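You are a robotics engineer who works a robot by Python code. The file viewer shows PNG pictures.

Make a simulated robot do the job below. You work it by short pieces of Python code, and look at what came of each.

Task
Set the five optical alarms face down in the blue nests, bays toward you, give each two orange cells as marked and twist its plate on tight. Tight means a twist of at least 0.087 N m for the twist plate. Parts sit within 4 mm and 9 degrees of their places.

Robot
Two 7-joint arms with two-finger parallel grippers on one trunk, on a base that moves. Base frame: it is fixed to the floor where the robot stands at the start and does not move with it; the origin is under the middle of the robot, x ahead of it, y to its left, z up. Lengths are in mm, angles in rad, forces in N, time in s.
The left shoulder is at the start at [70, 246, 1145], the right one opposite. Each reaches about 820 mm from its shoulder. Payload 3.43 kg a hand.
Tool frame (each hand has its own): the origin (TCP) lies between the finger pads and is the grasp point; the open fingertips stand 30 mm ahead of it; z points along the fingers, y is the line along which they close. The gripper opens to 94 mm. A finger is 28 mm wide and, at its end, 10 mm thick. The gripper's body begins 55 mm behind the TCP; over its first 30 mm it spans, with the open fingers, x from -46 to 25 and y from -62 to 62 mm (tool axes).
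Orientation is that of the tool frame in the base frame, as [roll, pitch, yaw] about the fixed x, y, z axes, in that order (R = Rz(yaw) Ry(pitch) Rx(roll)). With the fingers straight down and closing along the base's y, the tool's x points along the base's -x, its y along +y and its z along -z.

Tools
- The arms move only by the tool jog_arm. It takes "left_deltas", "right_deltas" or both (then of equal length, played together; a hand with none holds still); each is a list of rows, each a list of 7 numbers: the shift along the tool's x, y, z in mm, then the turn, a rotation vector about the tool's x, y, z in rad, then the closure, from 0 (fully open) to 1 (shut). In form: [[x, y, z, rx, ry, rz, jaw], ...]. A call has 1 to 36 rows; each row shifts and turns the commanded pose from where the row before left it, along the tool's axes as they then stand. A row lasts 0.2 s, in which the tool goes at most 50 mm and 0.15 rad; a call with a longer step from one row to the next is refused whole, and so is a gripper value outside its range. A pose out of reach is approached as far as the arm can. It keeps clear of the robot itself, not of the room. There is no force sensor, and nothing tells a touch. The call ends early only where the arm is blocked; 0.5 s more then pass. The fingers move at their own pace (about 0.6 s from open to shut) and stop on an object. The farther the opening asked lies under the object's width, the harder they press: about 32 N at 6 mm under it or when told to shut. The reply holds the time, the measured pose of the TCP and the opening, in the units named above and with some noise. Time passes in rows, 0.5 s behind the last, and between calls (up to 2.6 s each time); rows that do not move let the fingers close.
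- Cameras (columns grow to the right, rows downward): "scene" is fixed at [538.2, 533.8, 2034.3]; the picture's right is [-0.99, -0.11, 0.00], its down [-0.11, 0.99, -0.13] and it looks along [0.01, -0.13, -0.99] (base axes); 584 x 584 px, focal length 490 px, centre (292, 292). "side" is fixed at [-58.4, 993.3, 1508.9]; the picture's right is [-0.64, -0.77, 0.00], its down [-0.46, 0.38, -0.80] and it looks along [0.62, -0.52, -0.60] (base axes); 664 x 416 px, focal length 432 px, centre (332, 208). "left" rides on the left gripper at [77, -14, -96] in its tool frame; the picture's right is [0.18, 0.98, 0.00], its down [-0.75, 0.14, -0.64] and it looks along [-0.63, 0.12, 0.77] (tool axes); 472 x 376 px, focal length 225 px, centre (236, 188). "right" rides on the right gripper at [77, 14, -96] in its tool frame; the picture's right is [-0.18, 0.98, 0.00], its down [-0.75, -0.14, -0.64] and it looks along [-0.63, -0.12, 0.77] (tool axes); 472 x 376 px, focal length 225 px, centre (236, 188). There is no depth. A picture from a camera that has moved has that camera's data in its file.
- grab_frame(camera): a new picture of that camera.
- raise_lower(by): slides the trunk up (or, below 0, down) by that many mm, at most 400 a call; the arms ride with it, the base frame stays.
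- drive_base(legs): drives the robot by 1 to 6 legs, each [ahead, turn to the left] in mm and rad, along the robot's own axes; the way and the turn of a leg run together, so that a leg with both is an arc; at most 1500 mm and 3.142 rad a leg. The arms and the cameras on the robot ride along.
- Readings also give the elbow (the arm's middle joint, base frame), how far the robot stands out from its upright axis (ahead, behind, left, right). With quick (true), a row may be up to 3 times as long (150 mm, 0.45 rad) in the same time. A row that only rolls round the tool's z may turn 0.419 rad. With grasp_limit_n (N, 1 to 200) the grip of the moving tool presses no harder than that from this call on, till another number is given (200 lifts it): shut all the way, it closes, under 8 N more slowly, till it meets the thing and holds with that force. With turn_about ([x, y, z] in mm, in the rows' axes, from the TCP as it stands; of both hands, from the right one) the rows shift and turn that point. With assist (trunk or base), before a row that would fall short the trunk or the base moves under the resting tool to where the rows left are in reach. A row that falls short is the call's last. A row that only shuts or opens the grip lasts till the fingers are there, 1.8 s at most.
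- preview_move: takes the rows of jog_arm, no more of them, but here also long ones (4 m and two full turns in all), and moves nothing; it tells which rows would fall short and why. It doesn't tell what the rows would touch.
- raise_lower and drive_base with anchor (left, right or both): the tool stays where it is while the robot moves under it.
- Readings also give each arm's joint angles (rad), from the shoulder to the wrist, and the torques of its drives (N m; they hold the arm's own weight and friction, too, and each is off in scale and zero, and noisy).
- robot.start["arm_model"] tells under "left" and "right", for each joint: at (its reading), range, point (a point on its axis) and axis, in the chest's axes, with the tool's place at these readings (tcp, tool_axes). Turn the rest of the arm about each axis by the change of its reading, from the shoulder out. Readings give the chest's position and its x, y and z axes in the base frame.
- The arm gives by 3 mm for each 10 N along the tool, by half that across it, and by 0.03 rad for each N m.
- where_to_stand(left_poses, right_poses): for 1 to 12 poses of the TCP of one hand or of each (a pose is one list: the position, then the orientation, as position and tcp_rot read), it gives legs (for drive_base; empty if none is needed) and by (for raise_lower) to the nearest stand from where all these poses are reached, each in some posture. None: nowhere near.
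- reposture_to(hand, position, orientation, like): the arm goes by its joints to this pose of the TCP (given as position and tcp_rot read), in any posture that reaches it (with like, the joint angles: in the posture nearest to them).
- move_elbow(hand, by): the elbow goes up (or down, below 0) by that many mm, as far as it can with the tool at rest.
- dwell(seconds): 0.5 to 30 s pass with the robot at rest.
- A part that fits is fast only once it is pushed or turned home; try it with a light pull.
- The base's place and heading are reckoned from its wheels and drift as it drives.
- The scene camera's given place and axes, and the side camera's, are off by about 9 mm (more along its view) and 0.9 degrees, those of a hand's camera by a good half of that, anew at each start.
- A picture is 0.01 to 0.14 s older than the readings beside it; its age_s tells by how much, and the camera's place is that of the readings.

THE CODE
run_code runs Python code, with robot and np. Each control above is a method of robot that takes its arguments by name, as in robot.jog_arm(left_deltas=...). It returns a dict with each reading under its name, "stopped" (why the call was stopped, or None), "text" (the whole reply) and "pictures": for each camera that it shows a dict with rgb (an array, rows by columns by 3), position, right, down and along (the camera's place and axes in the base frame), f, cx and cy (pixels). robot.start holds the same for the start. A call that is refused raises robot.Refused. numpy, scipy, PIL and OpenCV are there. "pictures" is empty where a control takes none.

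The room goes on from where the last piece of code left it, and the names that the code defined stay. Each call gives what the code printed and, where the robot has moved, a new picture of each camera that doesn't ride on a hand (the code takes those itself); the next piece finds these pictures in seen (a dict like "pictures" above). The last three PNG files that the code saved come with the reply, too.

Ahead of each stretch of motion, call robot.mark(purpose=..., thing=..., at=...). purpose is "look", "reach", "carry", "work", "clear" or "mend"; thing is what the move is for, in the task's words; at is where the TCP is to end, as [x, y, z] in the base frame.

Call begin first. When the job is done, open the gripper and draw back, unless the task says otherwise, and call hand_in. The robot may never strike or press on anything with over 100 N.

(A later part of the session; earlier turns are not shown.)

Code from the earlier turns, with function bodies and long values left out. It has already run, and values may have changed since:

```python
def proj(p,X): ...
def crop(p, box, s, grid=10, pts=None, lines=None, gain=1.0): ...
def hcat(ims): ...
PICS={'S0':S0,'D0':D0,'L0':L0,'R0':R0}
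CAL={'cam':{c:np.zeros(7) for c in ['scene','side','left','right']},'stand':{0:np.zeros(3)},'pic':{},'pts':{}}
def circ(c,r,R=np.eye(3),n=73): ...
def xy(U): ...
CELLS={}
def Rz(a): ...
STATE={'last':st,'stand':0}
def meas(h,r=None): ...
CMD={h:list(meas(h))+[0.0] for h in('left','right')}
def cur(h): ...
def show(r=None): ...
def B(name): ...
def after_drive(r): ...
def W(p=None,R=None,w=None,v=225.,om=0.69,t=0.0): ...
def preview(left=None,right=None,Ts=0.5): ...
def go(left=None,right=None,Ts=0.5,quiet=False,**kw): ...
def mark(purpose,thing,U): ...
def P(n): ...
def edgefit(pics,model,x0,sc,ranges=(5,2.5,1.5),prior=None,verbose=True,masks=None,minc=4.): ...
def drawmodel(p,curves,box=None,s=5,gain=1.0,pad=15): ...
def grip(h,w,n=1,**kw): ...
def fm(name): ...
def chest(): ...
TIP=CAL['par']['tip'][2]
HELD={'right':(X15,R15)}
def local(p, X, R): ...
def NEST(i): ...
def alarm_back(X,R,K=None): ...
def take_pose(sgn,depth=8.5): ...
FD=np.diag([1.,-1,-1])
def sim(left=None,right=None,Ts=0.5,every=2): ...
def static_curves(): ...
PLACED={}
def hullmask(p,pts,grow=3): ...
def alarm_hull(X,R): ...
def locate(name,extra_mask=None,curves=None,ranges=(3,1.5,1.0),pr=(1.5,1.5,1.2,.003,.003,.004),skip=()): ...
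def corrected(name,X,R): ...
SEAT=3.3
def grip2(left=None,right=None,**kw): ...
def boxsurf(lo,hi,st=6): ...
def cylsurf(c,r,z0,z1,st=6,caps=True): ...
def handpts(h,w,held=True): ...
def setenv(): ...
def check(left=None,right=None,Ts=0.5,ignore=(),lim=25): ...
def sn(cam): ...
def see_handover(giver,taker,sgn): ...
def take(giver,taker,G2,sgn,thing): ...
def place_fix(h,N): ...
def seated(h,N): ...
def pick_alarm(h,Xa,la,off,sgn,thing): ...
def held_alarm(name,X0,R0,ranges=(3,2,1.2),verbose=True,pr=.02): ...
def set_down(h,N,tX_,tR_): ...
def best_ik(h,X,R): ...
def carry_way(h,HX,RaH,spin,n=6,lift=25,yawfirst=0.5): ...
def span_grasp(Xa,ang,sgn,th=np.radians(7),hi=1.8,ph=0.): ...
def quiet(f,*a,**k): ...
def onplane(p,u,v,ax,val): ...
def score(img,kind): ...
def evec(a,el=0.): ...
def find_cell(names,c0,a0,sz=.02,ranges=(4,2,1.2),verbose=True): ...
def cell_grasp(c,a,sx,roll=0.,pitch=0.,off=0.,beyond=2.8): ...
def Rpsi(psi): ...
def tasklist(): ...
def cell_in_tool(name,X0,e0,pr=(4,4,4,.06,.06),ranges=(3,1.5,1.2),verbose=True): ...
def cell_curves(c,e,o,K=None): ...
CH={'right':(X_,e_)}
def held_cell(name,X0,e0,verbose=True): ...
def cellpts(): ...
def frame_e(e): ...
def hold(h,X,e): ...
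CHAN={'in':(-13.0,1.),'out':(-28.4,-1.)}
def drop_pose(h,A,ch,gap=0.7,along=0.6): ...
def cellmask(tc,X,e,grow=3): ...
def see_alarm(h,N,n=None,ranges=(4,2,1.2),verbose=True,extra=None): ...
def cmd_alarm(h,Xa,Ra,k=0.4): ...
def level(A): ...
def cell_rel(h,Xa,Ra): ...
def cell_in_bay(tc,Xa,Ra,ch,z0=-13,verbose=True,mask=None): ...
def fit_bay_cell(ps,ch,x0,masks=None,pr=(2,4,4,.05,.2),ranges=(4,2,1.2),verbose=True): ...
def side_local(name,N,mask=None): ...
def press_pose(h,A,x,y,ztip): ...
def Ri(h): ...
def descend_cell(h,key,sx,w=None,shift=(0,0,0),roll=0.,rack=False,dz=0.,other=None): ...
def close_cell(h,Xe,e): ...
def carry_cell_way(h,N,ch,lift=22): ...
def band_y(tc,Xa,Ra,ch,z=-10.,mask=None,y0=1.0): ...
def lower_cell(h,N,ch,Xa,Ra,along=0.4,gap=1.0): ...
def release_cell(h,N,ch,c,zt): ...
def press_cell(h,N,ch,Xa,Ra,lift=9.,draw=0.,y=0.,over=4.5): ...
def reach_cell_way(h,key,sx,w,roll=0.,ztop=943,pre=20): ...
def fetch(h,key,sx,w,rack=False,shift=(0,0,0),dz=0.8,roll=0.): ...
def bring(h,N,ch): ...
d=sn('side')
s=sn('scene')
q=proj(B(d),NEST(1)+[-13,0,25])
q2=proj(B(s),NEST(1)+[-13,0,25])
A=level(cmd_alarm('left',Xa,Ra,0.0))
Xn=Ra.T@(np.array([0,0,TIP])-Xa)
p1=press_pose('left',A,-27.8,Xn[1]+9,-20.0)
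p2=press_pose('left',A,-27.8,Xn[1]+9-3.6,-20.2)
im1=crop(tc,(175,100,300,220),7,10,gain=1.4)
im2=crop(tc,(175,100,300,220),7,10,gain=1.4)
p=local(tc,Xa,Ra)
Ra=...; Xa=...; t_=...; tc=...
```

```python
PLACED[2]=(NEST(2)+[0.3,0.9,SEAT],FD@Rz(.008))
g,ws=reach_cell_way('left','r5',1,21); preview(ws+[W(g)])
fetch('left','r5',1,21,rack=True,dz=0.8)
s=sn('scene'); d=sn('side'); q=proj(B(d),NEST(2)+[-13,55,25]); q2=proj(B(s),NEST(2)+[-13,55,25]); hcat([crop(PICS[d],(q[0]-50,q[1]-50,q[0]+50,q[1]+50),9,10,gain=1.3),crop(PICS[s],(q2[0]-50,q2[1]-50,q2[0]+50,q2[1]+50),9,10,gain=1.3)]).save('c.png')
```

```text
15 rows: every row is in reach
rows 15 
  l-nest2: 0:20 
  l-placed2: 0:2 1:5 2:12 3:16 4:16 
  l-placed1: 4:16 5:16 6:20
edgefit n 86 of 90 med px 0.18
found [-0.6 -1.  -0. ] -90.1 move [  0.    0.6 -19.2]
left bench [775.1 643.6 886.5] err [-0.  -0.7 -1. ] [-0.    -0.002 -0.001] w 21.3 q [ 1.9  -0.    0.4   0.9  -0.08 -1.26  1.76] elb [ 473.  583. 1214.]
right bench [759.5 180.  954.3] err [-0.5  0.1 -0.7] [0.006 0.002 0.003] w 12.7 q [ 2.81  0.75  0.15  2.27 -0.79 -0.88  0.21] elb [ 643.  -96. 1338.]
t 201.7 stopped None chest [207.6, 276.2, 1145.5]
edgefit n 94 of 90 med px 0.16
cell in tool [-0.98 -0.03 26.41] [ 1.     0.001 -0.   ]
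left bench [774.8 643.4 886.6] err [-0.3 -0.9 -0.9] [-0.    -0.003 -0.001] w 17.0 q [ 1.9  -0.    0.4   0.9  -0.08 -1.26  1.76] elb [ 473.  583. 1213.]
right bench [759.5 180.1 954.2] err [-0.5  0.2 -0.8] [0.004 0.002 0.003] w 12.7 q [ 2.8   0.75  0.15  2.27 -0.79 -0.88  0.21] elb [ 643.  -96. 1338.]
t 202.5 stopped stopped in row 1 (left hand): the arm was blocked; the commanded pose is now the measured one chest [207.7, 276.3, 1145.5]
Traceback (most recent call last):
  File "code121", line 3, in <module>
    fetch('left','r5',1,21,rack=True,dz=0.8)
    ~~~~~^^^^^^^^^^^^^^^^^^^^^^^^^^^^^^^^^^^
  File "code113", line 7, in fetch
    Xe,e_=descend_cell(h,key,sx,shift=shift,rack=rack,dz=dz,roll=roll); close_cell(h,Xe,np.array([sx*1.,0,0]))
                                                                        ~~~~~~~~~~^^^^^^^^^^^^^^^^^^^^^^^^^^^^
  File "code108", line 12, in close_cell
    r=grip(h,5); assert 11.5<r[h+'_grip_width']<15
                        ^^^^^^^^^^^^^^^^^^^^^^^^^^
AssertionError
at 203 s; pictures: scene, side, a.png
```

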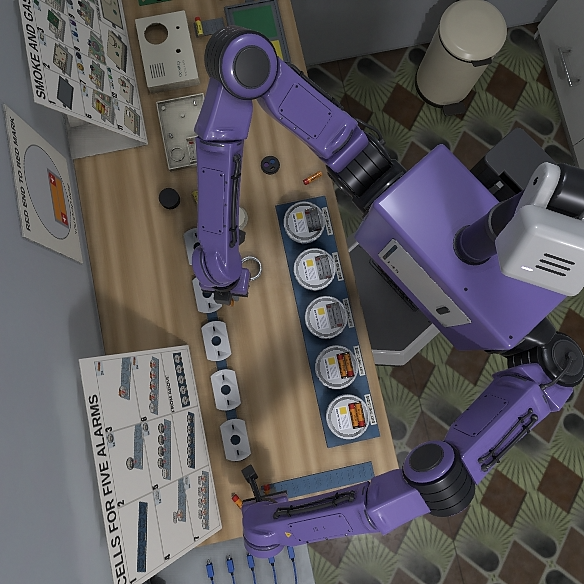

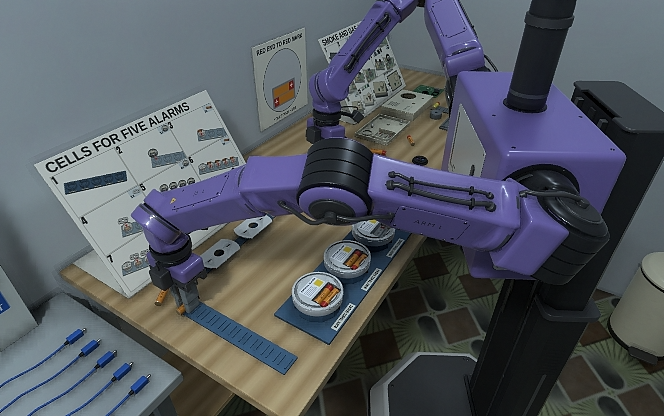

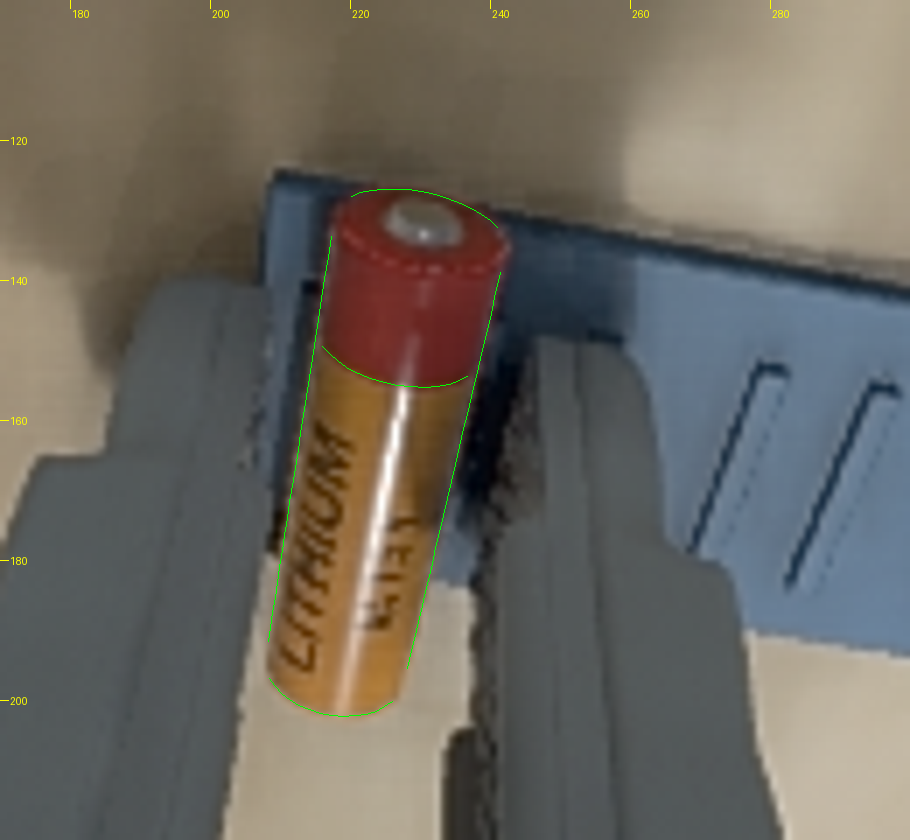

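```python
print(STATE['last']['text'])
n=sn('left'); crop(PICS[n],(150,90,320,240),6,10,gain=1.3).save('a.png'); print(PICS[n]['read']['left_grip_width'])
```

```text
time_s: 202.5
left_position: [552.1, 839.5, 886.6]
left_tcp_rot: [-3.139, 0.0, -1.276]
left_grip_width: 17.0
left_joint angles: [1.902, -0.003, 0.4, 0.902, -0.082, -1.257, 1.761]
left_joint torques: [18.09, 0.14, 2.43, -6.69, -0.01, -0.07, 0.02]
left_elbow: [281.3, 693.6, 1212.9]
right_position: [672.4, 391.9, 954.2]
right_tcp_rot: [3.109, 0.141, -1.61]
right_grip_width: 12.7
right_joint angles: [2.805, 0.749, 0.147, 2.271, -0.787, -0.883, 0.208]
right_joint torques: [9.97, -4.35, 4.16, -3.67, 0.04, 0.07, 0.0]
right_elbow: [641.7, 94.2, 1338.2]
left joints allow a turn about the tool's z of: [5.236, -1.396]
trunk travel left (down, up): [-726.0, 114.0]
robot x, y, heading: [211.2, 276.3, 0.808]
stands out: [703.0, 272.0, 309.0, 519.0]
chest position: [207.7, 276.3, 1145.5]
chest axes: [[0.6887, 0.725, -0.0001], [-0.725, 0.6887, 0.0001], [0.0001, 0.0, 1.0]]
stopped in row 1 (left hand): the arm was blocked; the commanded pose is now the measured one
17.0
at 203 s; pictures: a.png
```

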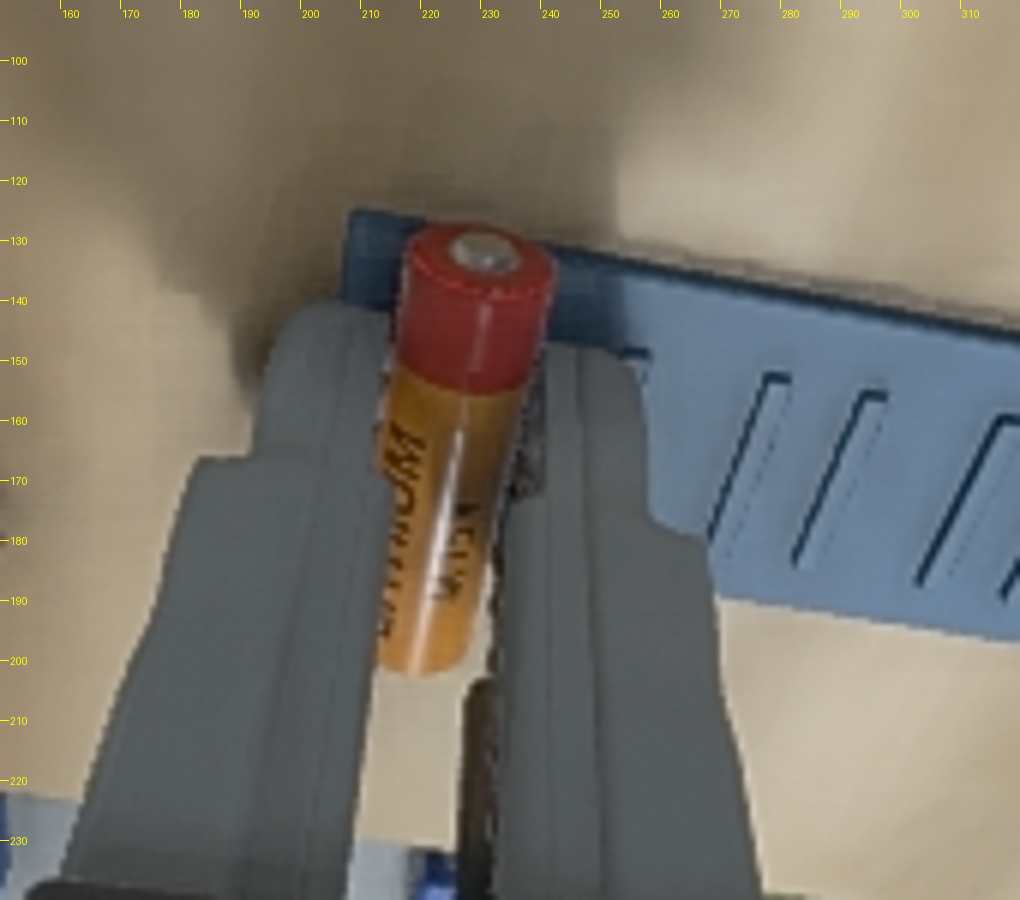

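```python
CMD['left'][0],CMD['left'][1]=meas('left')
close_cell('left',np.array([-1.,0,26.5]),np.array([1.,0,0]))
print(STATE['last']['text'])
```

```text
left bench [774.9 643.3 886.5] err [ 0.1 -0.  -0.1] [ 0.     0.001 -0.   ] w 12.8 q [ 1.9  -0.    0.4   0.9  -0.08 -1.26  1.76] elb [ 476.  584. 1217.]
right bench [759.5 180.1 954.3] err [-0.5  0.2 -0.7] [0.006 0.002 0.003] w 12.7 q [ 2.81  0.75  0.15  2.27 -0.79 -0.88  0.21] elb [ 643.  -96. 1338.]
t 203.1 stopped None chest [207.7, 276.3, 1145.5]
edgefit n 53 of 50 med px 0.17
held [-1.15  0.13 26.45] [ 1.     0.    -0.001]
time_s: 203.1
left_position: [552.2, 839.5, 886.5]
left_tcp_rot: [-3.14, 0.0, -1.276]
left_grip_width: 12.8
left_joint angles: [1.901, -0.003, 0.4, 0.901, -0.082, -1.258, 1.761]
left_joint torques: [18.32, -0.37, 2.42, -6.69, 0.06, -0.04, 0.08]
left_elbow: [283.5, 696.1, 1216.6]
right_position: [672.4, 391.9, 954.3]
right_tcp_rot: [3.109, 0.143, -1.61]
right_grip_width: 12.7
right_joint angles: [2.806, 0.75, 0.147, 2.272, -0.787, -0.883, 0.208]
right_joint torques: [9.97, -4.13, 4.39, -3.73, 0.07, 0.07, 0.02]
right_elbow: [641.7, 94.2, 1338.2]
left joints allow a turn about the tool's z of: [5.236, -1.396]
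trunk travel left (down, up): [-726.0, 114.0]
robot x, y, heading: [211.2, 276.3, 0.808]
stands out: [704.0, 272.0, 309.0, 519.0]
chest position: [207.7, 276.3, 1145.5]
chest axes: [[0.6887, 0.725, -0.0001], [-0.725, 0.6887, 0.0001], [0.0001, 0.0, 1.0]]
at 203 s; pictures: scene, side, b.png
```

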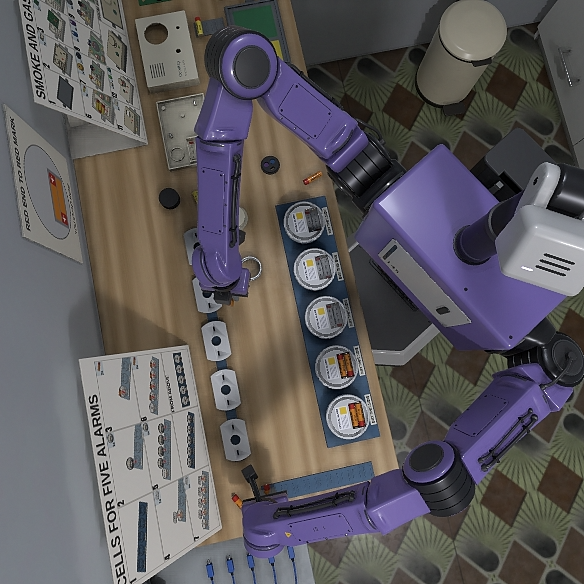

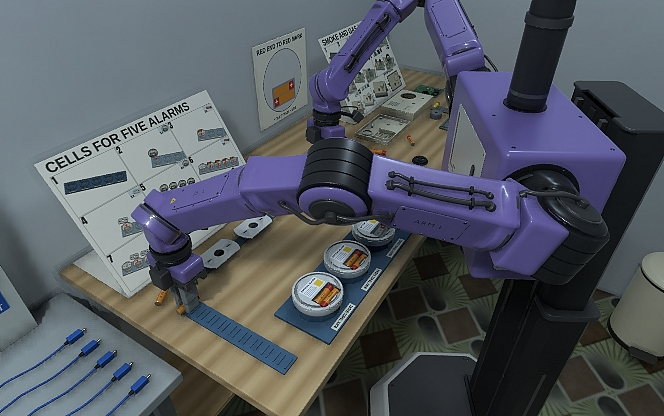

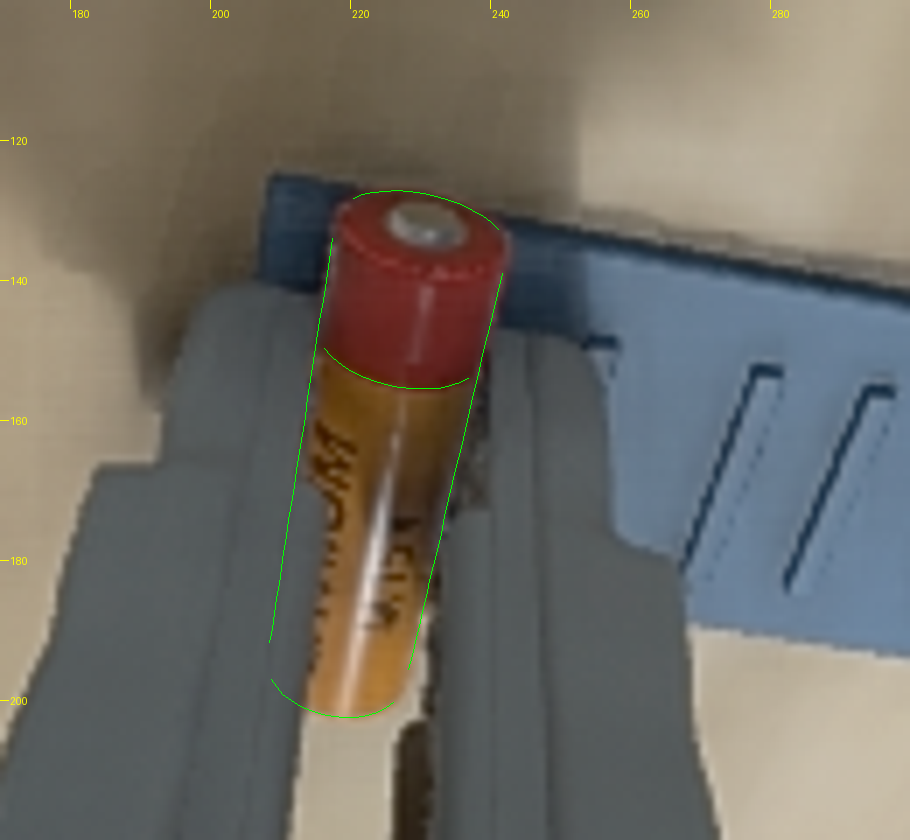

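```python
X0=cur('left')[0]
wl=[W(X0+[0,0,24],v=70),W(np.array([650,592,955]),Rpsi(20),v=180)]
check(wl)
mark('carry','orange cell',drop_pose('left',PLACED[3],'out')[0])
go(wl,Ts=0.4,quiet=True)
r=robot.drive_base(legs=[[-118,-0.546]]); after_drive(r); show(); print(r['text'][-300:]); print(chest())
nl=sn('left'); nr=sn('right'); s=sn('scene'); d=sn('side'); print(nl,nr,s,d)
ims=[]
for n in(nl,nr):
    p=B(n); cs=static_curves()[-4:]+sum([alarm_back(*PLACED[N]) for N in PLACED],[]); cs=[c for c in cs if ((c[0]-p['position'])@p['along']>40).all()]
    ims.append(drawmodel(p,cs,(0,0,472,376),2,gain=1.2))
hcat(ims).save('a.png')
```

```text
rows 14 
  l-table: 0:4 1:12 2:21
left bench [681.4 318.6 954.8] err [0. 0. 0.] [0. 0. 0.] w 12.8 q [ 2.34  0.35  0.56  1.73 -0.49 -1.12  0.88] elb [ 462.  501. 1323.]
right bench [565.9 -89.7 954.2] err [0. 0. 0.] [0. 0. 0.] w 12.7 q [ 2.8   0.75  0.15  2.27 -0.79 -0.88  0.21] elb [ 329. -268. 1338.]
t 208.4 stopped None chest [106.9, 216.0, 1147.3]
07]
right_elbow: [391.1, -161.9, 1338.1]
trunk travel left (down, up): [-726.0, 114.0]
robot x, y, heading: [107.2, 215.1, 0.277]
stands out: [570.0, 272.0, 403.0, 519.0]
chest position: [106.9, 216.0, 1147.3]
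chest axes: [[0.9628, 0.2701, 0.0005], [-0.2701, 0.9628, 0.0004], [-0.0003, -0.0005, 1.0]]
(array([ 167.33326186,  176.53326056, 1147.3       ]), array([[ 0.9997278 ,  0.02195867, -0.00043259],
       [-0.02195867,  0.9997278 , -0.00039098],
       [ 0.0005    ,  0.0004    ,  1.        ]]))
L129 R130 S131 D132
at 208 s; pictures: scene, side, a.png
```

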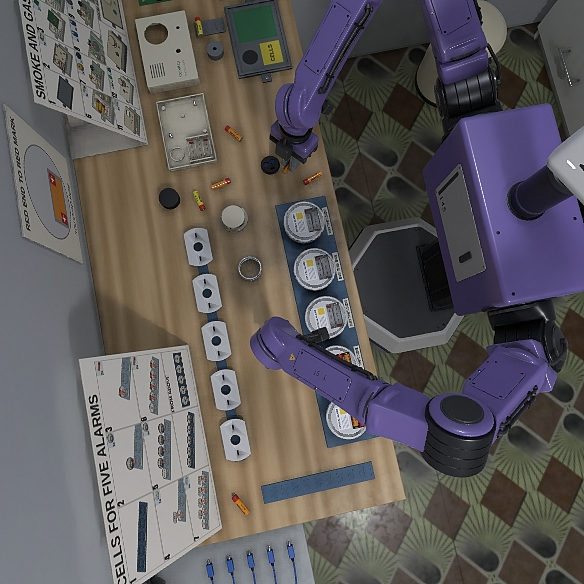

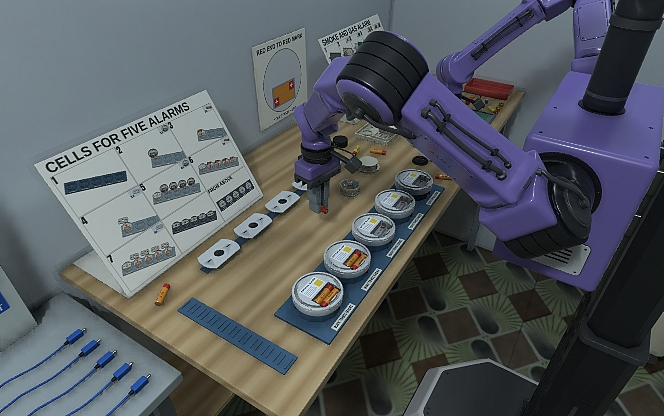

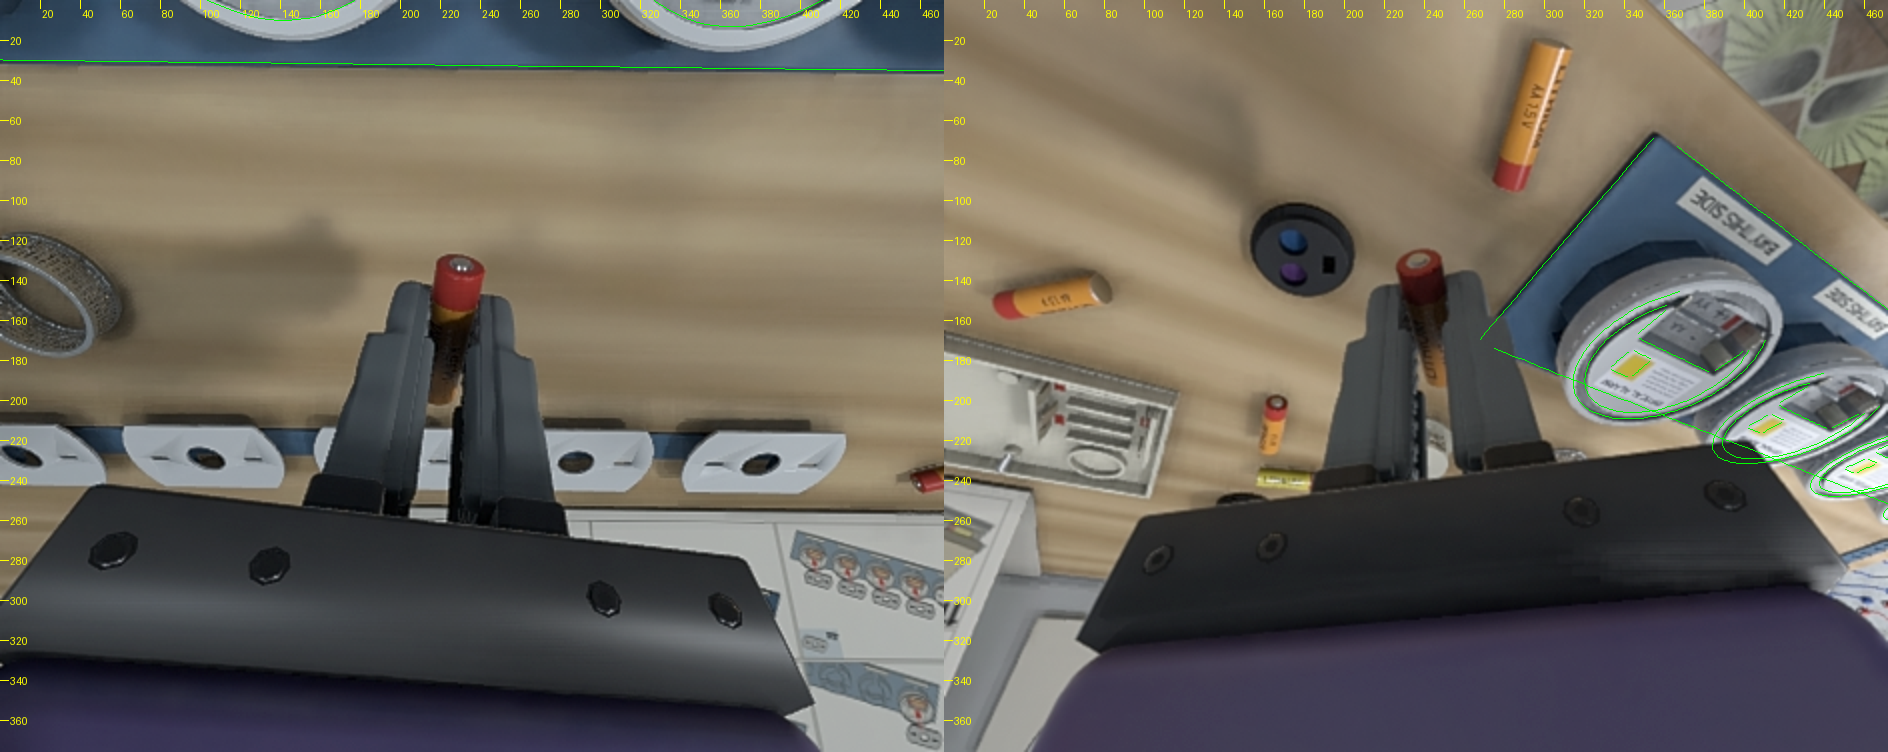

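```python
C_=chest()[0]*[1,1,0]
def standfit(names):
    ps=[B(n) for n in names]; cs=static_curves()[-4:]+[(circ(P(f'H{i}'),11.0),'white',0) for i in(1,2,4,5)]+alarm_back(*PLACED[5])+alarm_back(*PLACED[4])
    ms=[]
    for n,p in zip(names,ps): ms.append(fm(n)>0)
    L=[]
    for i,p in enumerate(ps):
        for k,c in enumerate(cs):
            ok=(c[0]-p['position'])@p['along']>60
            if ok.sum()>3 and not(i==0 and k>=8) and not(i==1 and 4<=k<8): L.append((c[0][ok],c[1],c[2],(i,)))
    x=edgefit(ps,lambda x:[((c[0]-C_-[x[0],x[1],0])@Rz(x[2])+C_,)+c[1:] for c in L],[0,0,0],[1,1,.003],masks=ms,ranges=(4,2,1.2),prior=np.array([5,5,.02]))
    return x
x=standfit([nl,nr]); print(x)
s3=STATE['stand']; CAL['stand'][s3]=CAL['stand'][s3]+np.r_[xy(np.array([x[0],x[1],0]))[:2],x[2]]
print(standfit([nl,nr]))
ims=[]
for k in('l3','l4','l5'):
    x=find_cell([nr],*CELLS[k],ranges=(5,2,1.2)); y=find_cell([s],*CELLS[k],ranges=(2,1.2)); print(k,np.round(x[:3],1),round(np.degrees(x[3]),1),'scene',np.round(y[:3],1),round(np.degrees(y[3]),1)); CELLS[k]=(x[:3],x[3])
    ims.append(drawmodel(B(nr),cell_curves(x[:3],evec(x[3]),B(nr)['position']),None,6,gain=1.2))
hcat(ims).save('a.png')
dl=drop_pose('left',PLACED[3],'out'); dr=drop_pose('right',PLACED[5],'in')
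wl=[W(dl[0]+[14,4,22],dl[1],v=160),W(dl[0]+[0,0,13],v=60)]; wr=[W(dr[0]+[0,-14,21],dr[1],v=150),W(dr[0]+[0,0,13],v=60)]
check(wl,wr); preview(wl,wr); preview(wl+[W(dl[0]-[0,0,4])],wr+[W(dr[0]-[0,0,4])])
```

```text
edgefit n 577 of 1212 med px 0.29
[-1.02306134 -2.81764404 -0.0002588 ]
edgefit n 572 of 1212 med px 0.29
[ 0.00183729 -0.01797519 -0.00000233]
edgefit n 91 of 90 med px 0.28
edgefit n 79 of 90 med px 0.14
l3 [ 737.6 -101.4  858.5] -169.4 scene [739.1 -98.6 858.5] -165.1
edgefit n 63 of 90 med px 0.16
edgefit n 84 of 90 med px 0.21
l4 [ 684.9 -221.9  858.5] -50.2 scene [ 684.1 -220.4  858.5] -54.4
edgefit n 80 of 90 med px 0.22
edgefit n 83 of 90 med px 0.2
l5 [514.7 -69.4 858.5] 18.3 scene [516.1 -68.3 858.5] 20.1
rows 14 
  r-placed5: 4:21 5:20 6:19 7:18 8:14 9:12 10:11 11:11 12:11 13:11 
  l-placed3: 5:22 6:21 7:20 8:20 9:19 10:18 11:14 12:11 13:9
14 rows: every row is in reach
15 rows: every row is in reach
at 208 s; pictures: scene, side, a.png
```

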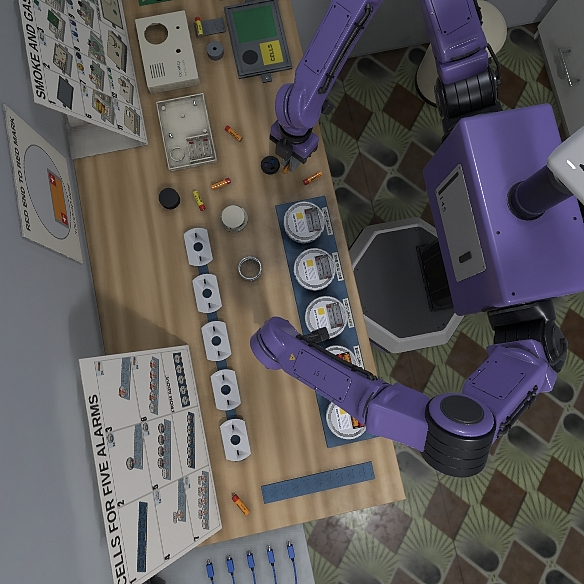

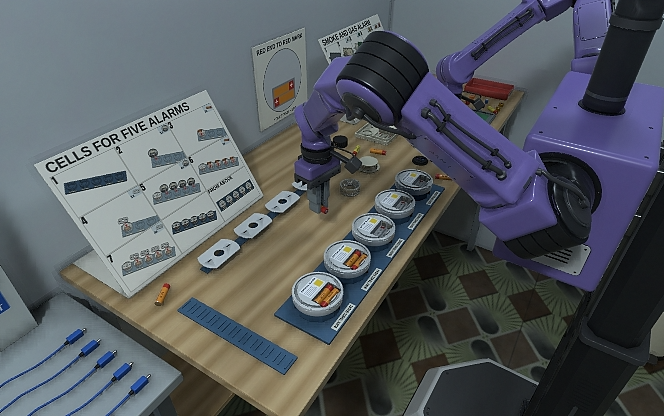

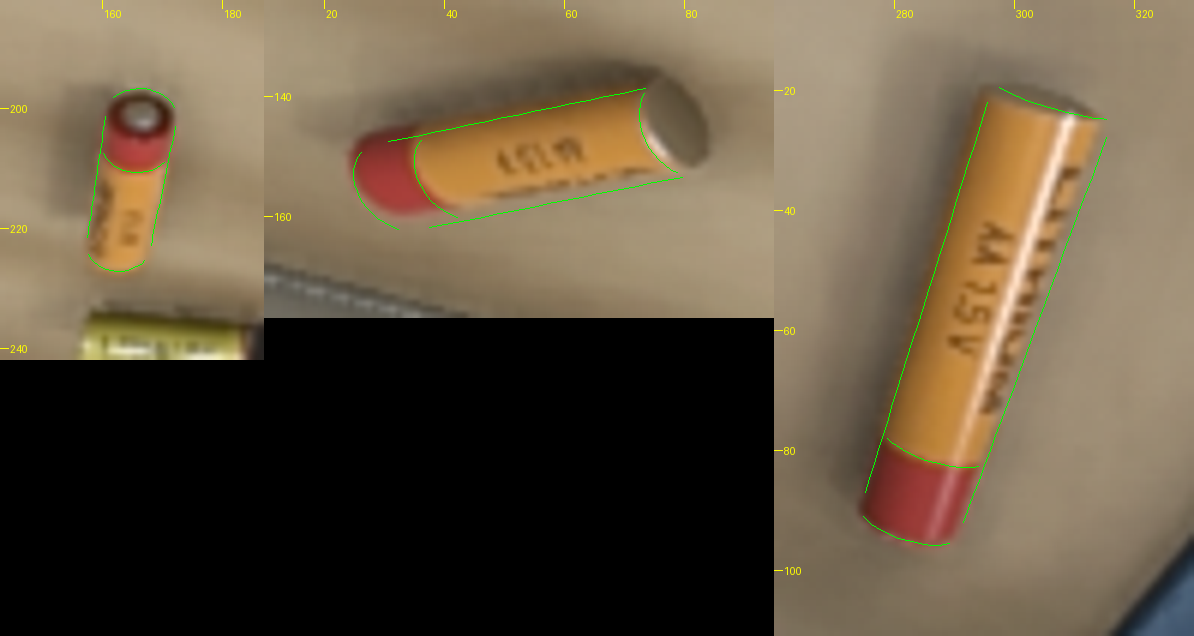

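```python
mark('carry','orange cell',dl[0])
go(wl,wr,Ts=0.4)
JOB={'left':(3,'out'),'right':(5,'in')}; SEE={}
def look_bays(JOB,held=True):
    ims=[]
    for h,(N,ch) in JOB.items():
        n=sn(h)
        if held: X,e,tc=held_cell(n,*CH[h],verbose=False); print(h,'slip',np.round(X-CH[h][0],2))
        n,Xa,Ra,tc=see_alarm(h,N,n); SEE[h]=(Xa,Ra,tc,n)
        other='in' if ch=='out' else 'out'
        ims.append(drawmodel(tc,alarm_back(Xa,Ra)+(cell_curves(*CH[h],tc['position']) if held else []),(110,60,360,240),3.9,gain=1.3))
    hcat(ims).save('a.png')
look_bays(JOB)
```

```text
left bench [533.1 278.  940.6] err [-0.5  0.5  0.7] [-0.     0.001 -0.003] w 12.8 q [ 2.34  0.55  0.79  2.26 -0.89 -1.14  0.09] elb [ 446.  548. 1309.]
right bench [547.4  40.  941.4] err [-1.8  0.6 -0. ] [-0.001  0.005  0.003] w 12.7 q [ 2.44  0.56  0.63  2.23 -0.8  -0.93 -0.24] elb [ 409. -215. 1325.]
t 212.1 stopped None chest [107.4, 216.5, 1147.5]
left slip [-0.01  0.05 -0.03]
edgefit n 156 of 260 med px 0.12
alarm 3 seen off by (its axes) [-1.77  1.36 -1.13] [ 0.001 -0.002  0.002]
right slip [ 0.3  -0.03 -0.01]
edgefit n 162 of 260 med px 0.13
alarm 5 seen off by (its axes) [-1.03  1.04 -1.56] [ 0.001 -0.    -0.004]
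at 212 s; pictures: scene, side, a.png
```

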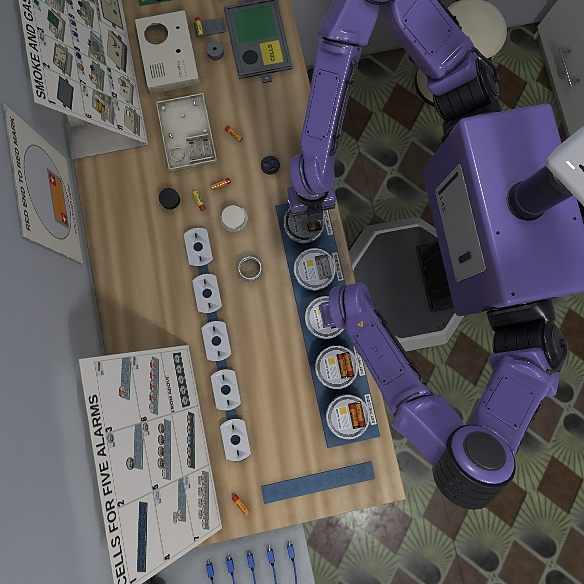

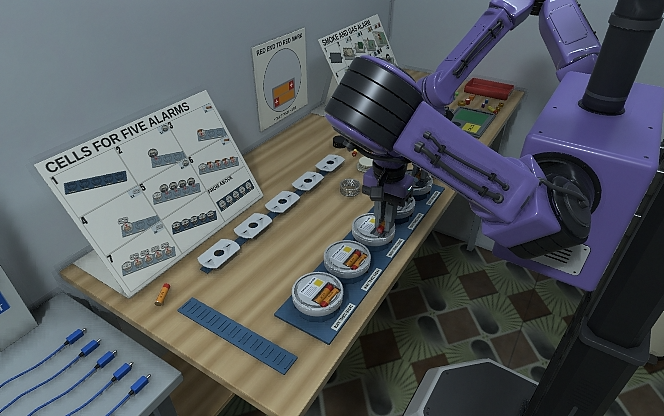

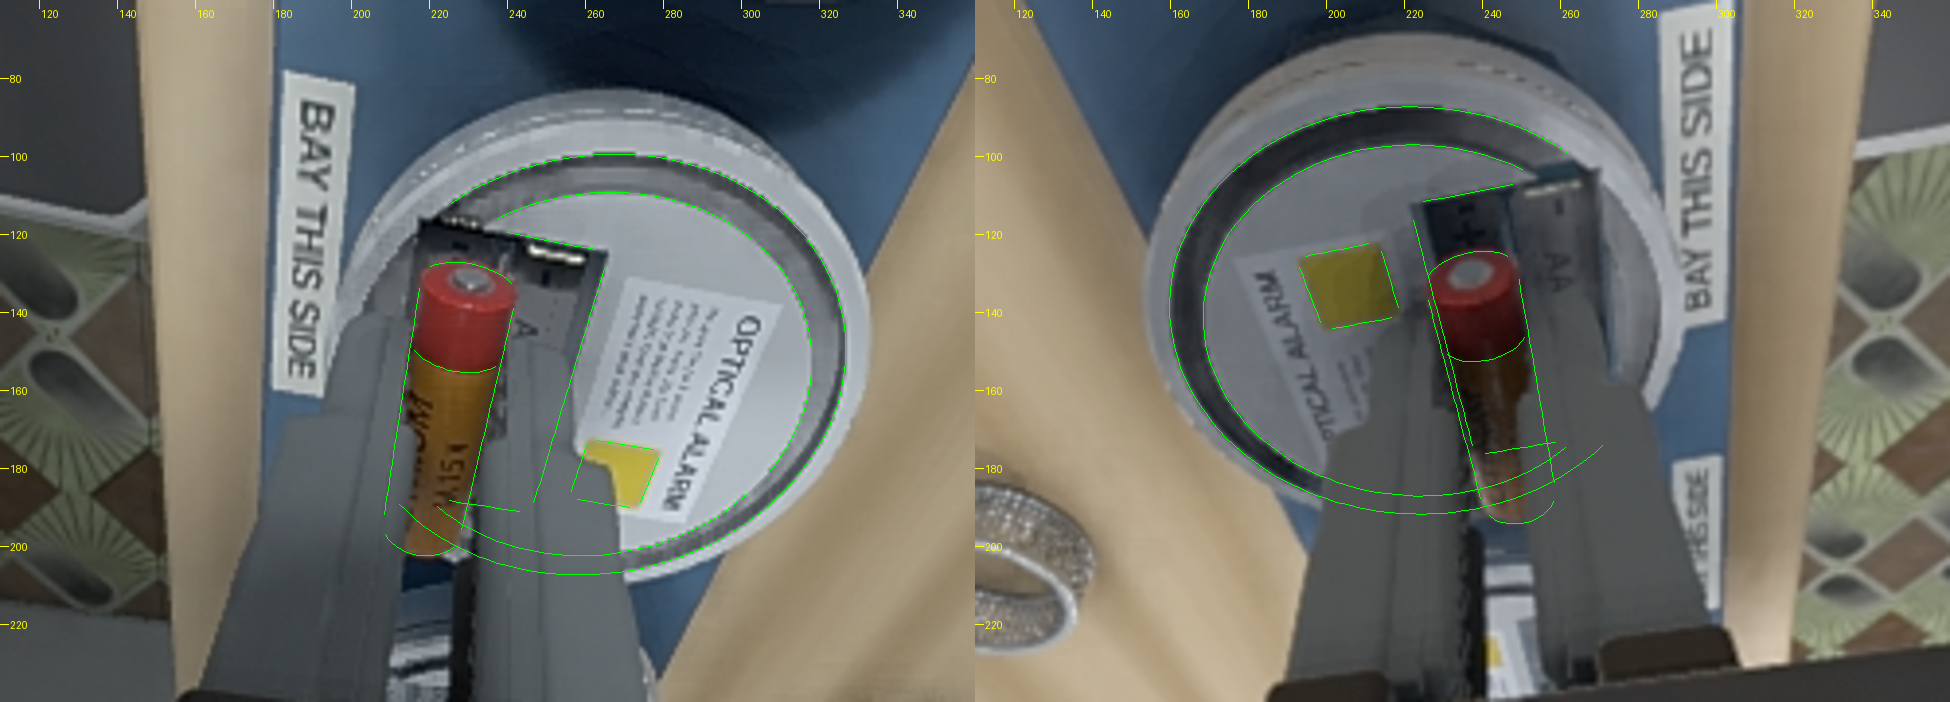

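```python
def lower_cells(JOB,along=0.6,gap=1.6):
    ws={}
    for h,(N,ch) in JOB.items():
        A=level(cmd_alarm(h,*SEE[h][:2])); dp=drop_pose(h,A,ch,gap=gap,along=along); ws[h]=[W(dp[0]+[0,0,5],dp[1],v=35),W(dp[0],v=20)]
    go(**ws,Ts=0.25); return rel_cells(JOB)
def rel_cells(JOB):
    out={}
    for h,(N,ch) in JOB.items():
        n,Xa,Ra,tc=see_alarm(h,N,verbose=False); SEE[h]=(Xa,Ra,tc,n); c,e,zt=cell_rel(h,Xa,Ra); x0,sg=CHAN[ch]
        out[h]=np.array([c[0]-x0,c[1]*sg,zt]); print(h,'across, along, tips',np.round(out[h],2),'cell z',round(c[2],1),np.round(e,3))
    return out
def release_cells(JOB,out):
    for h,o in out.items(): assert abs(o[0])<1.5 and -0.7<o[1]<1.9 and -22.6<o[2]<-18.7,(h,o)
    h=list(JOB)[0]; mark('work','orange cell',cur(h)[0]); grip2(**{h:19 for h in JOB}); ims=[]
    for h,(N,ch) in JOB.items():
        HELD[h]=None; CH[h]=None; x0,sg=CHAN[ch]
        n,Xa,Ra,tc=see_alarm(h,N); SEE[h]=(Xa,Ra,tc,n); p=local(tc,Xa,Ra); p['rgb']=tc['rgb']
        ims.append(drawmodel(p,cell_curves(np.array([x0,sg*1.4,-10]),np.array([0,sg,0.]),p['position']),(175,100,300,220),7.5,gain=1.5))
    hcat(ims).save('b.png')
out=lower_cells(JOB)
release_cells(JOB,out)
```

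```text
left bench [533.5 277.7 929.1] err [ 1.5  1.3 -0.3] [-0.     0.001 -0.002] w 12.8 q [ 2.32  0.54  0.78  2.25 -0.92 -1.11  0.09] elb [ 449.  544. 1305.]
right bench [547.8  39.  931.7] err [-1.3  0.5  1. ] [ 0.002  0.003 -0.001] w 12.7 q [ 2.42  0.56  0.63  2.22 -0.83 -0.91 -0.23] elb [ 414. -217. 1318.]
t 213.5 stopped None chest [106.9, 215.8, 1146.7]
left across, along, tips [  0.98   1.35 -20.2 ] cell z -22.9 [ 0.001 -1.     0.   ]
right across, along, tips [ -0.13  -1.08 -22.76] cell z -24.9 [-0.     1.     0.003]
Traceback (most recent call last):
  File "code127", line 21, in <module>
    release_cells(JOB,out)
    ~~~~~~~~~~~~~^^^^^^^^^
  File "code127", line 13, in release_cells
    for h,o in out.items(): assert abs(o[0])<1.5 and -0.7<o[1]<1.9 and -22.6<o[2]<-18.7,(h,o)
                                   ^^^^^^^^^^^^^^^^^^^^^^^^^^^^^^^^^^^^^^^^^^^^^^^^^^^^
AssertionError: ('right', array([ -0.12923891,  -1.0770885 , -22.75727729]))
at 214 s; pictures: scene, side
```

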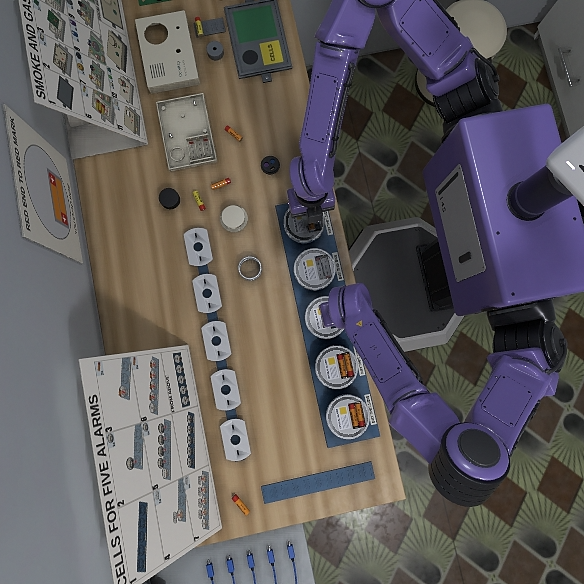

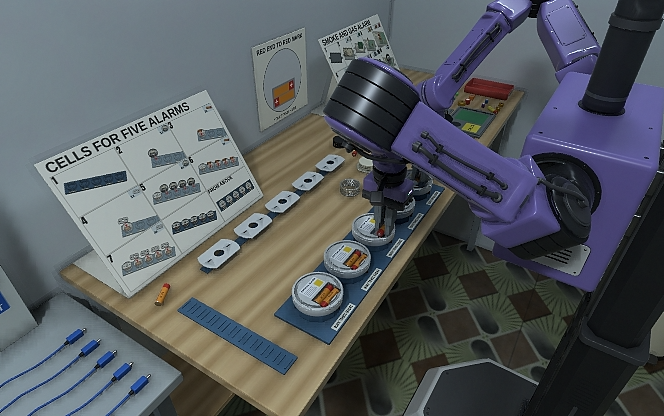

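```python
def nudge(h,JOB,out,along=0.6,zt=None):
    N,ch=JOB[h]; x0,sg=CHAN[ch]; o=out[h]; d=np.array([-o[0]*(abs(o[0])>.7),sg*(along-o[1]),0 if zt is None else zt-o[2]])
    go(**{h:[W(cur(h)[0]+FD@d,v=12,t=.2)]},Ts=0.15,quiet=True); return rel_cells(JOB)
out=nudge('right',JOB,out,zt=-21.4)
release_cells(JOB,out)
```

```text
left across, along, tips [  0.78   1.78 -20.16] cell z -22.9 [ 0.002 -1.     0.002]
right across, along, tips [ -0.1   -0.74 -22.47] cell z -24.7 [-0.002  1.     0.011]
Traceback (most recent call last):
  File "code128", line 5, in <module>
    release_cells(JOB,out)
    ~~~~~~~~~~~~~^^^^^^^^^
  File "code127", line 13, in release_cells
    for h,o in out.items(): assert abs(o[0])<1.5 and -0.7<o[1]<1.9 and -22.6<o[2]<-18.7,(h,o)
                                   ^^^^^^^^^^^^^^^^^^^^^^^^^^^^^^^^^^^^^^^^^^^^^^^^^^^^
AssertionError: ('right', array([ -0.1045274 ,  -0.74118578, -22.47147989]))
at 214 s; pictures: scene, side
```

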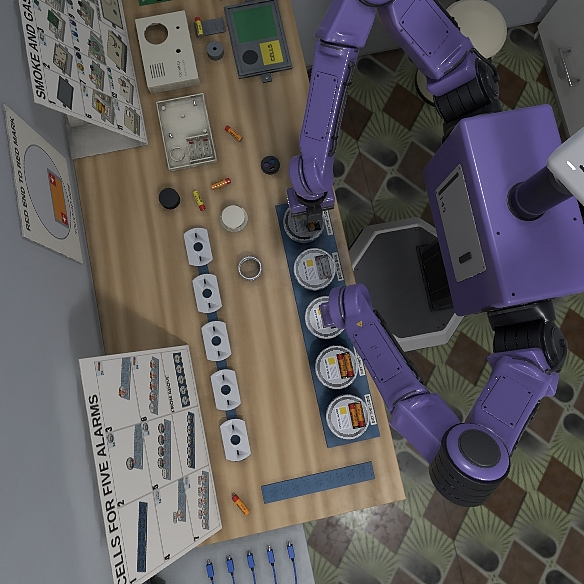

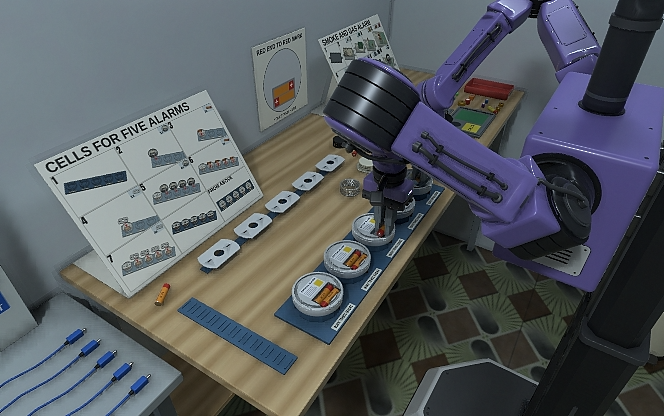

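```python
show()
n=SEE['right'][3]; see_alarm('right',5,n); X,e,tc=held_cell(n,*CH['right']); print(X,e,CH['right'])
Xa,Ra=SEE['right'][:2]
hcat([drawmodel(tc,alarm_back(Xa,Ra)+cell_curves(*CH['right'],tc['position']),(180,90,300,220),8,gain=1.8),drawmodel(SEE['left'][2],alarm_back(*SEE['left'][:2])+cell_curves(*CH['left'],SEE['left'][2]['position']),(180,90,300,220),8,gain=1.5)]).save('a.png')
```

```text
left bench [533.3 278.1 929. ] err [ 1.3  1.6 -0.4] [-0.    -0.001 -0.002] w 12.8 q [ 2.32  0.54  0.78  2.25 -0.92 -1.11  0.09] elb [ 449.  544. 1305.]
right bench [548.9  37.5 930.7] err [-0.2  0.7  1.3] [ 0.01   0.003 -0.002] w 12.7 q [ 2.42  0.57  0.62  2.23 -0.84 -0.91 -0.24] elb [ 416. -222. 1320.]
t 214.3 stopped None chest [106.5, 216.1, 1146.7]
edgefit n 154 of 260 med px 0.13
alarm 5 seen off by (its axes) [-0.91  2.29 -0.86] [-0.001 -0.    -0.002]
edgefit n 50 of 50 med px 0.28
[-2.16540915 -0.27141363 27.28351275] [ 0.99244077  0.         -0.12272457] (array([-2.35742055, -0.11021179, 27.26219407]), array([ 0.99248819,  0.        , -0.12234045]))
at 214 s; pictures: a.png
```

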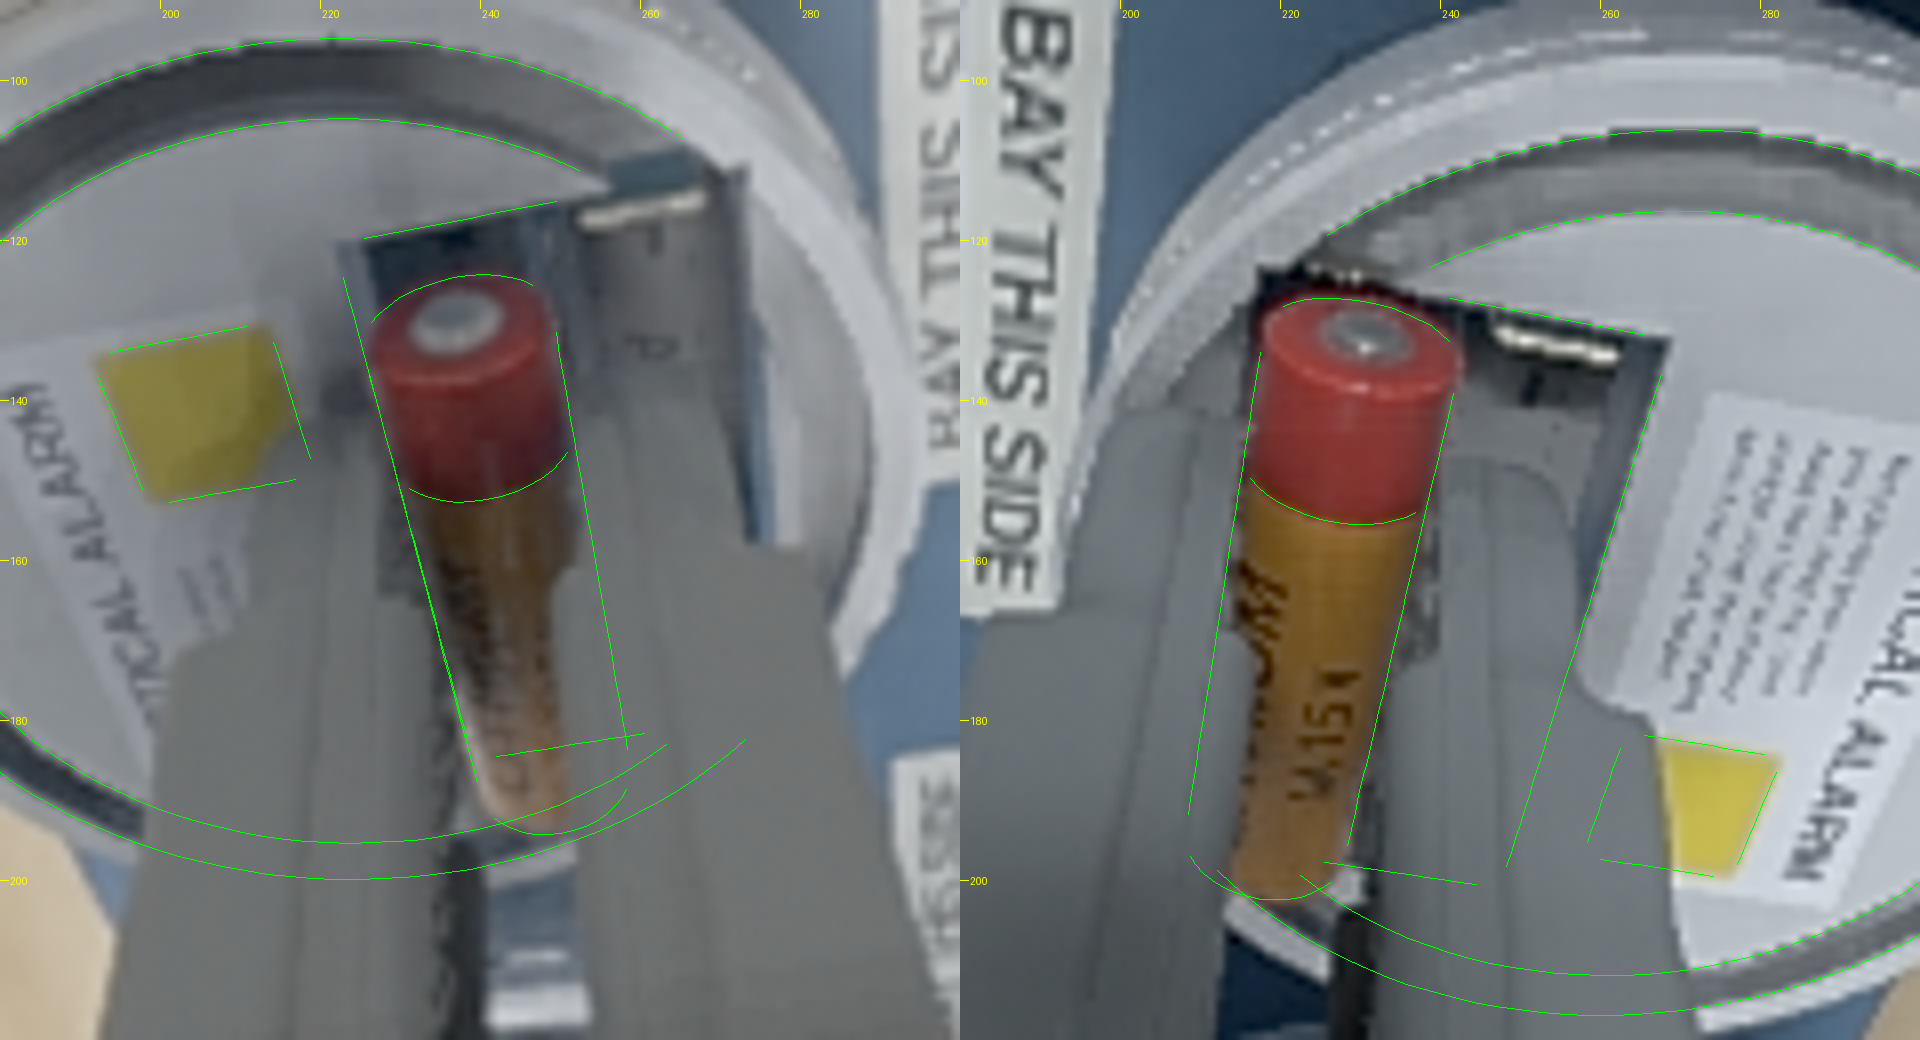

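```python
X0=cur('right')[0]
mark('mend','orange cell',X0+[0,-1.6,-0.3])
go(right=[W(X0+[0,0,3.2],v=15),W(X0+[0,-1.7,3.2],v=12,t=.2),W(X0+[0,-1.7,-0.2],v=15)],Ts=0.15)
out=rel_cells(JOB)
release_cells(JOB,out)
```

```text
left bench [533.8 277.6 929.1] err [ 1.9  1.1 -0.3] [-0.     0.001 -0.002] w 12.8 q [ 2.32  0.54  0.78  2.25 -0.92 -1.11  0.09] elb [ 449.  544. 1305.]
right bench [549.5  34.5 928.8] err [ 0.3 -0.6 -0.4] [-0.002  0.007 -0.002] w 12.7 q [ 2.42  0.57  0.61  2.23 -0.84 -0.91 -0.24] elb [ 413. -219. 1316.]
t 215.5 stopped None chest [107.3, 215.9, 1146.7]
left across, along, tips [  1.39   1.3  -20.18] cell z -22.9 [ 0.001 -1.     0.001]
right across, along, tips [  0.21   2.85 -20.94] cell z -23.1 [-0.002  1.     0.001]
Traceback (most recent call last):
  File "code130", line 5, in <module>
    release_cells(JOB,out)
    ~~~~~~~~~~~~~^^^^^^^^^
  File "code127", line 13, in release_cells
    for h,o in out.items(): assert abs(o[0])<1.5 and -0.7<o[1]<1.9 and -22.6<o[2]<-18.7,(h,o)
                                   ^^^^^^^^^^^^^^^^^^^^^^^^^^^^^^^^^^^^^^^^^^^^^^^^^^^^
AssertionError: ('right', array([  0.21129686,   2.85370047, -20.9351447 ]))
at 215 s; pictures: scene, side
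```

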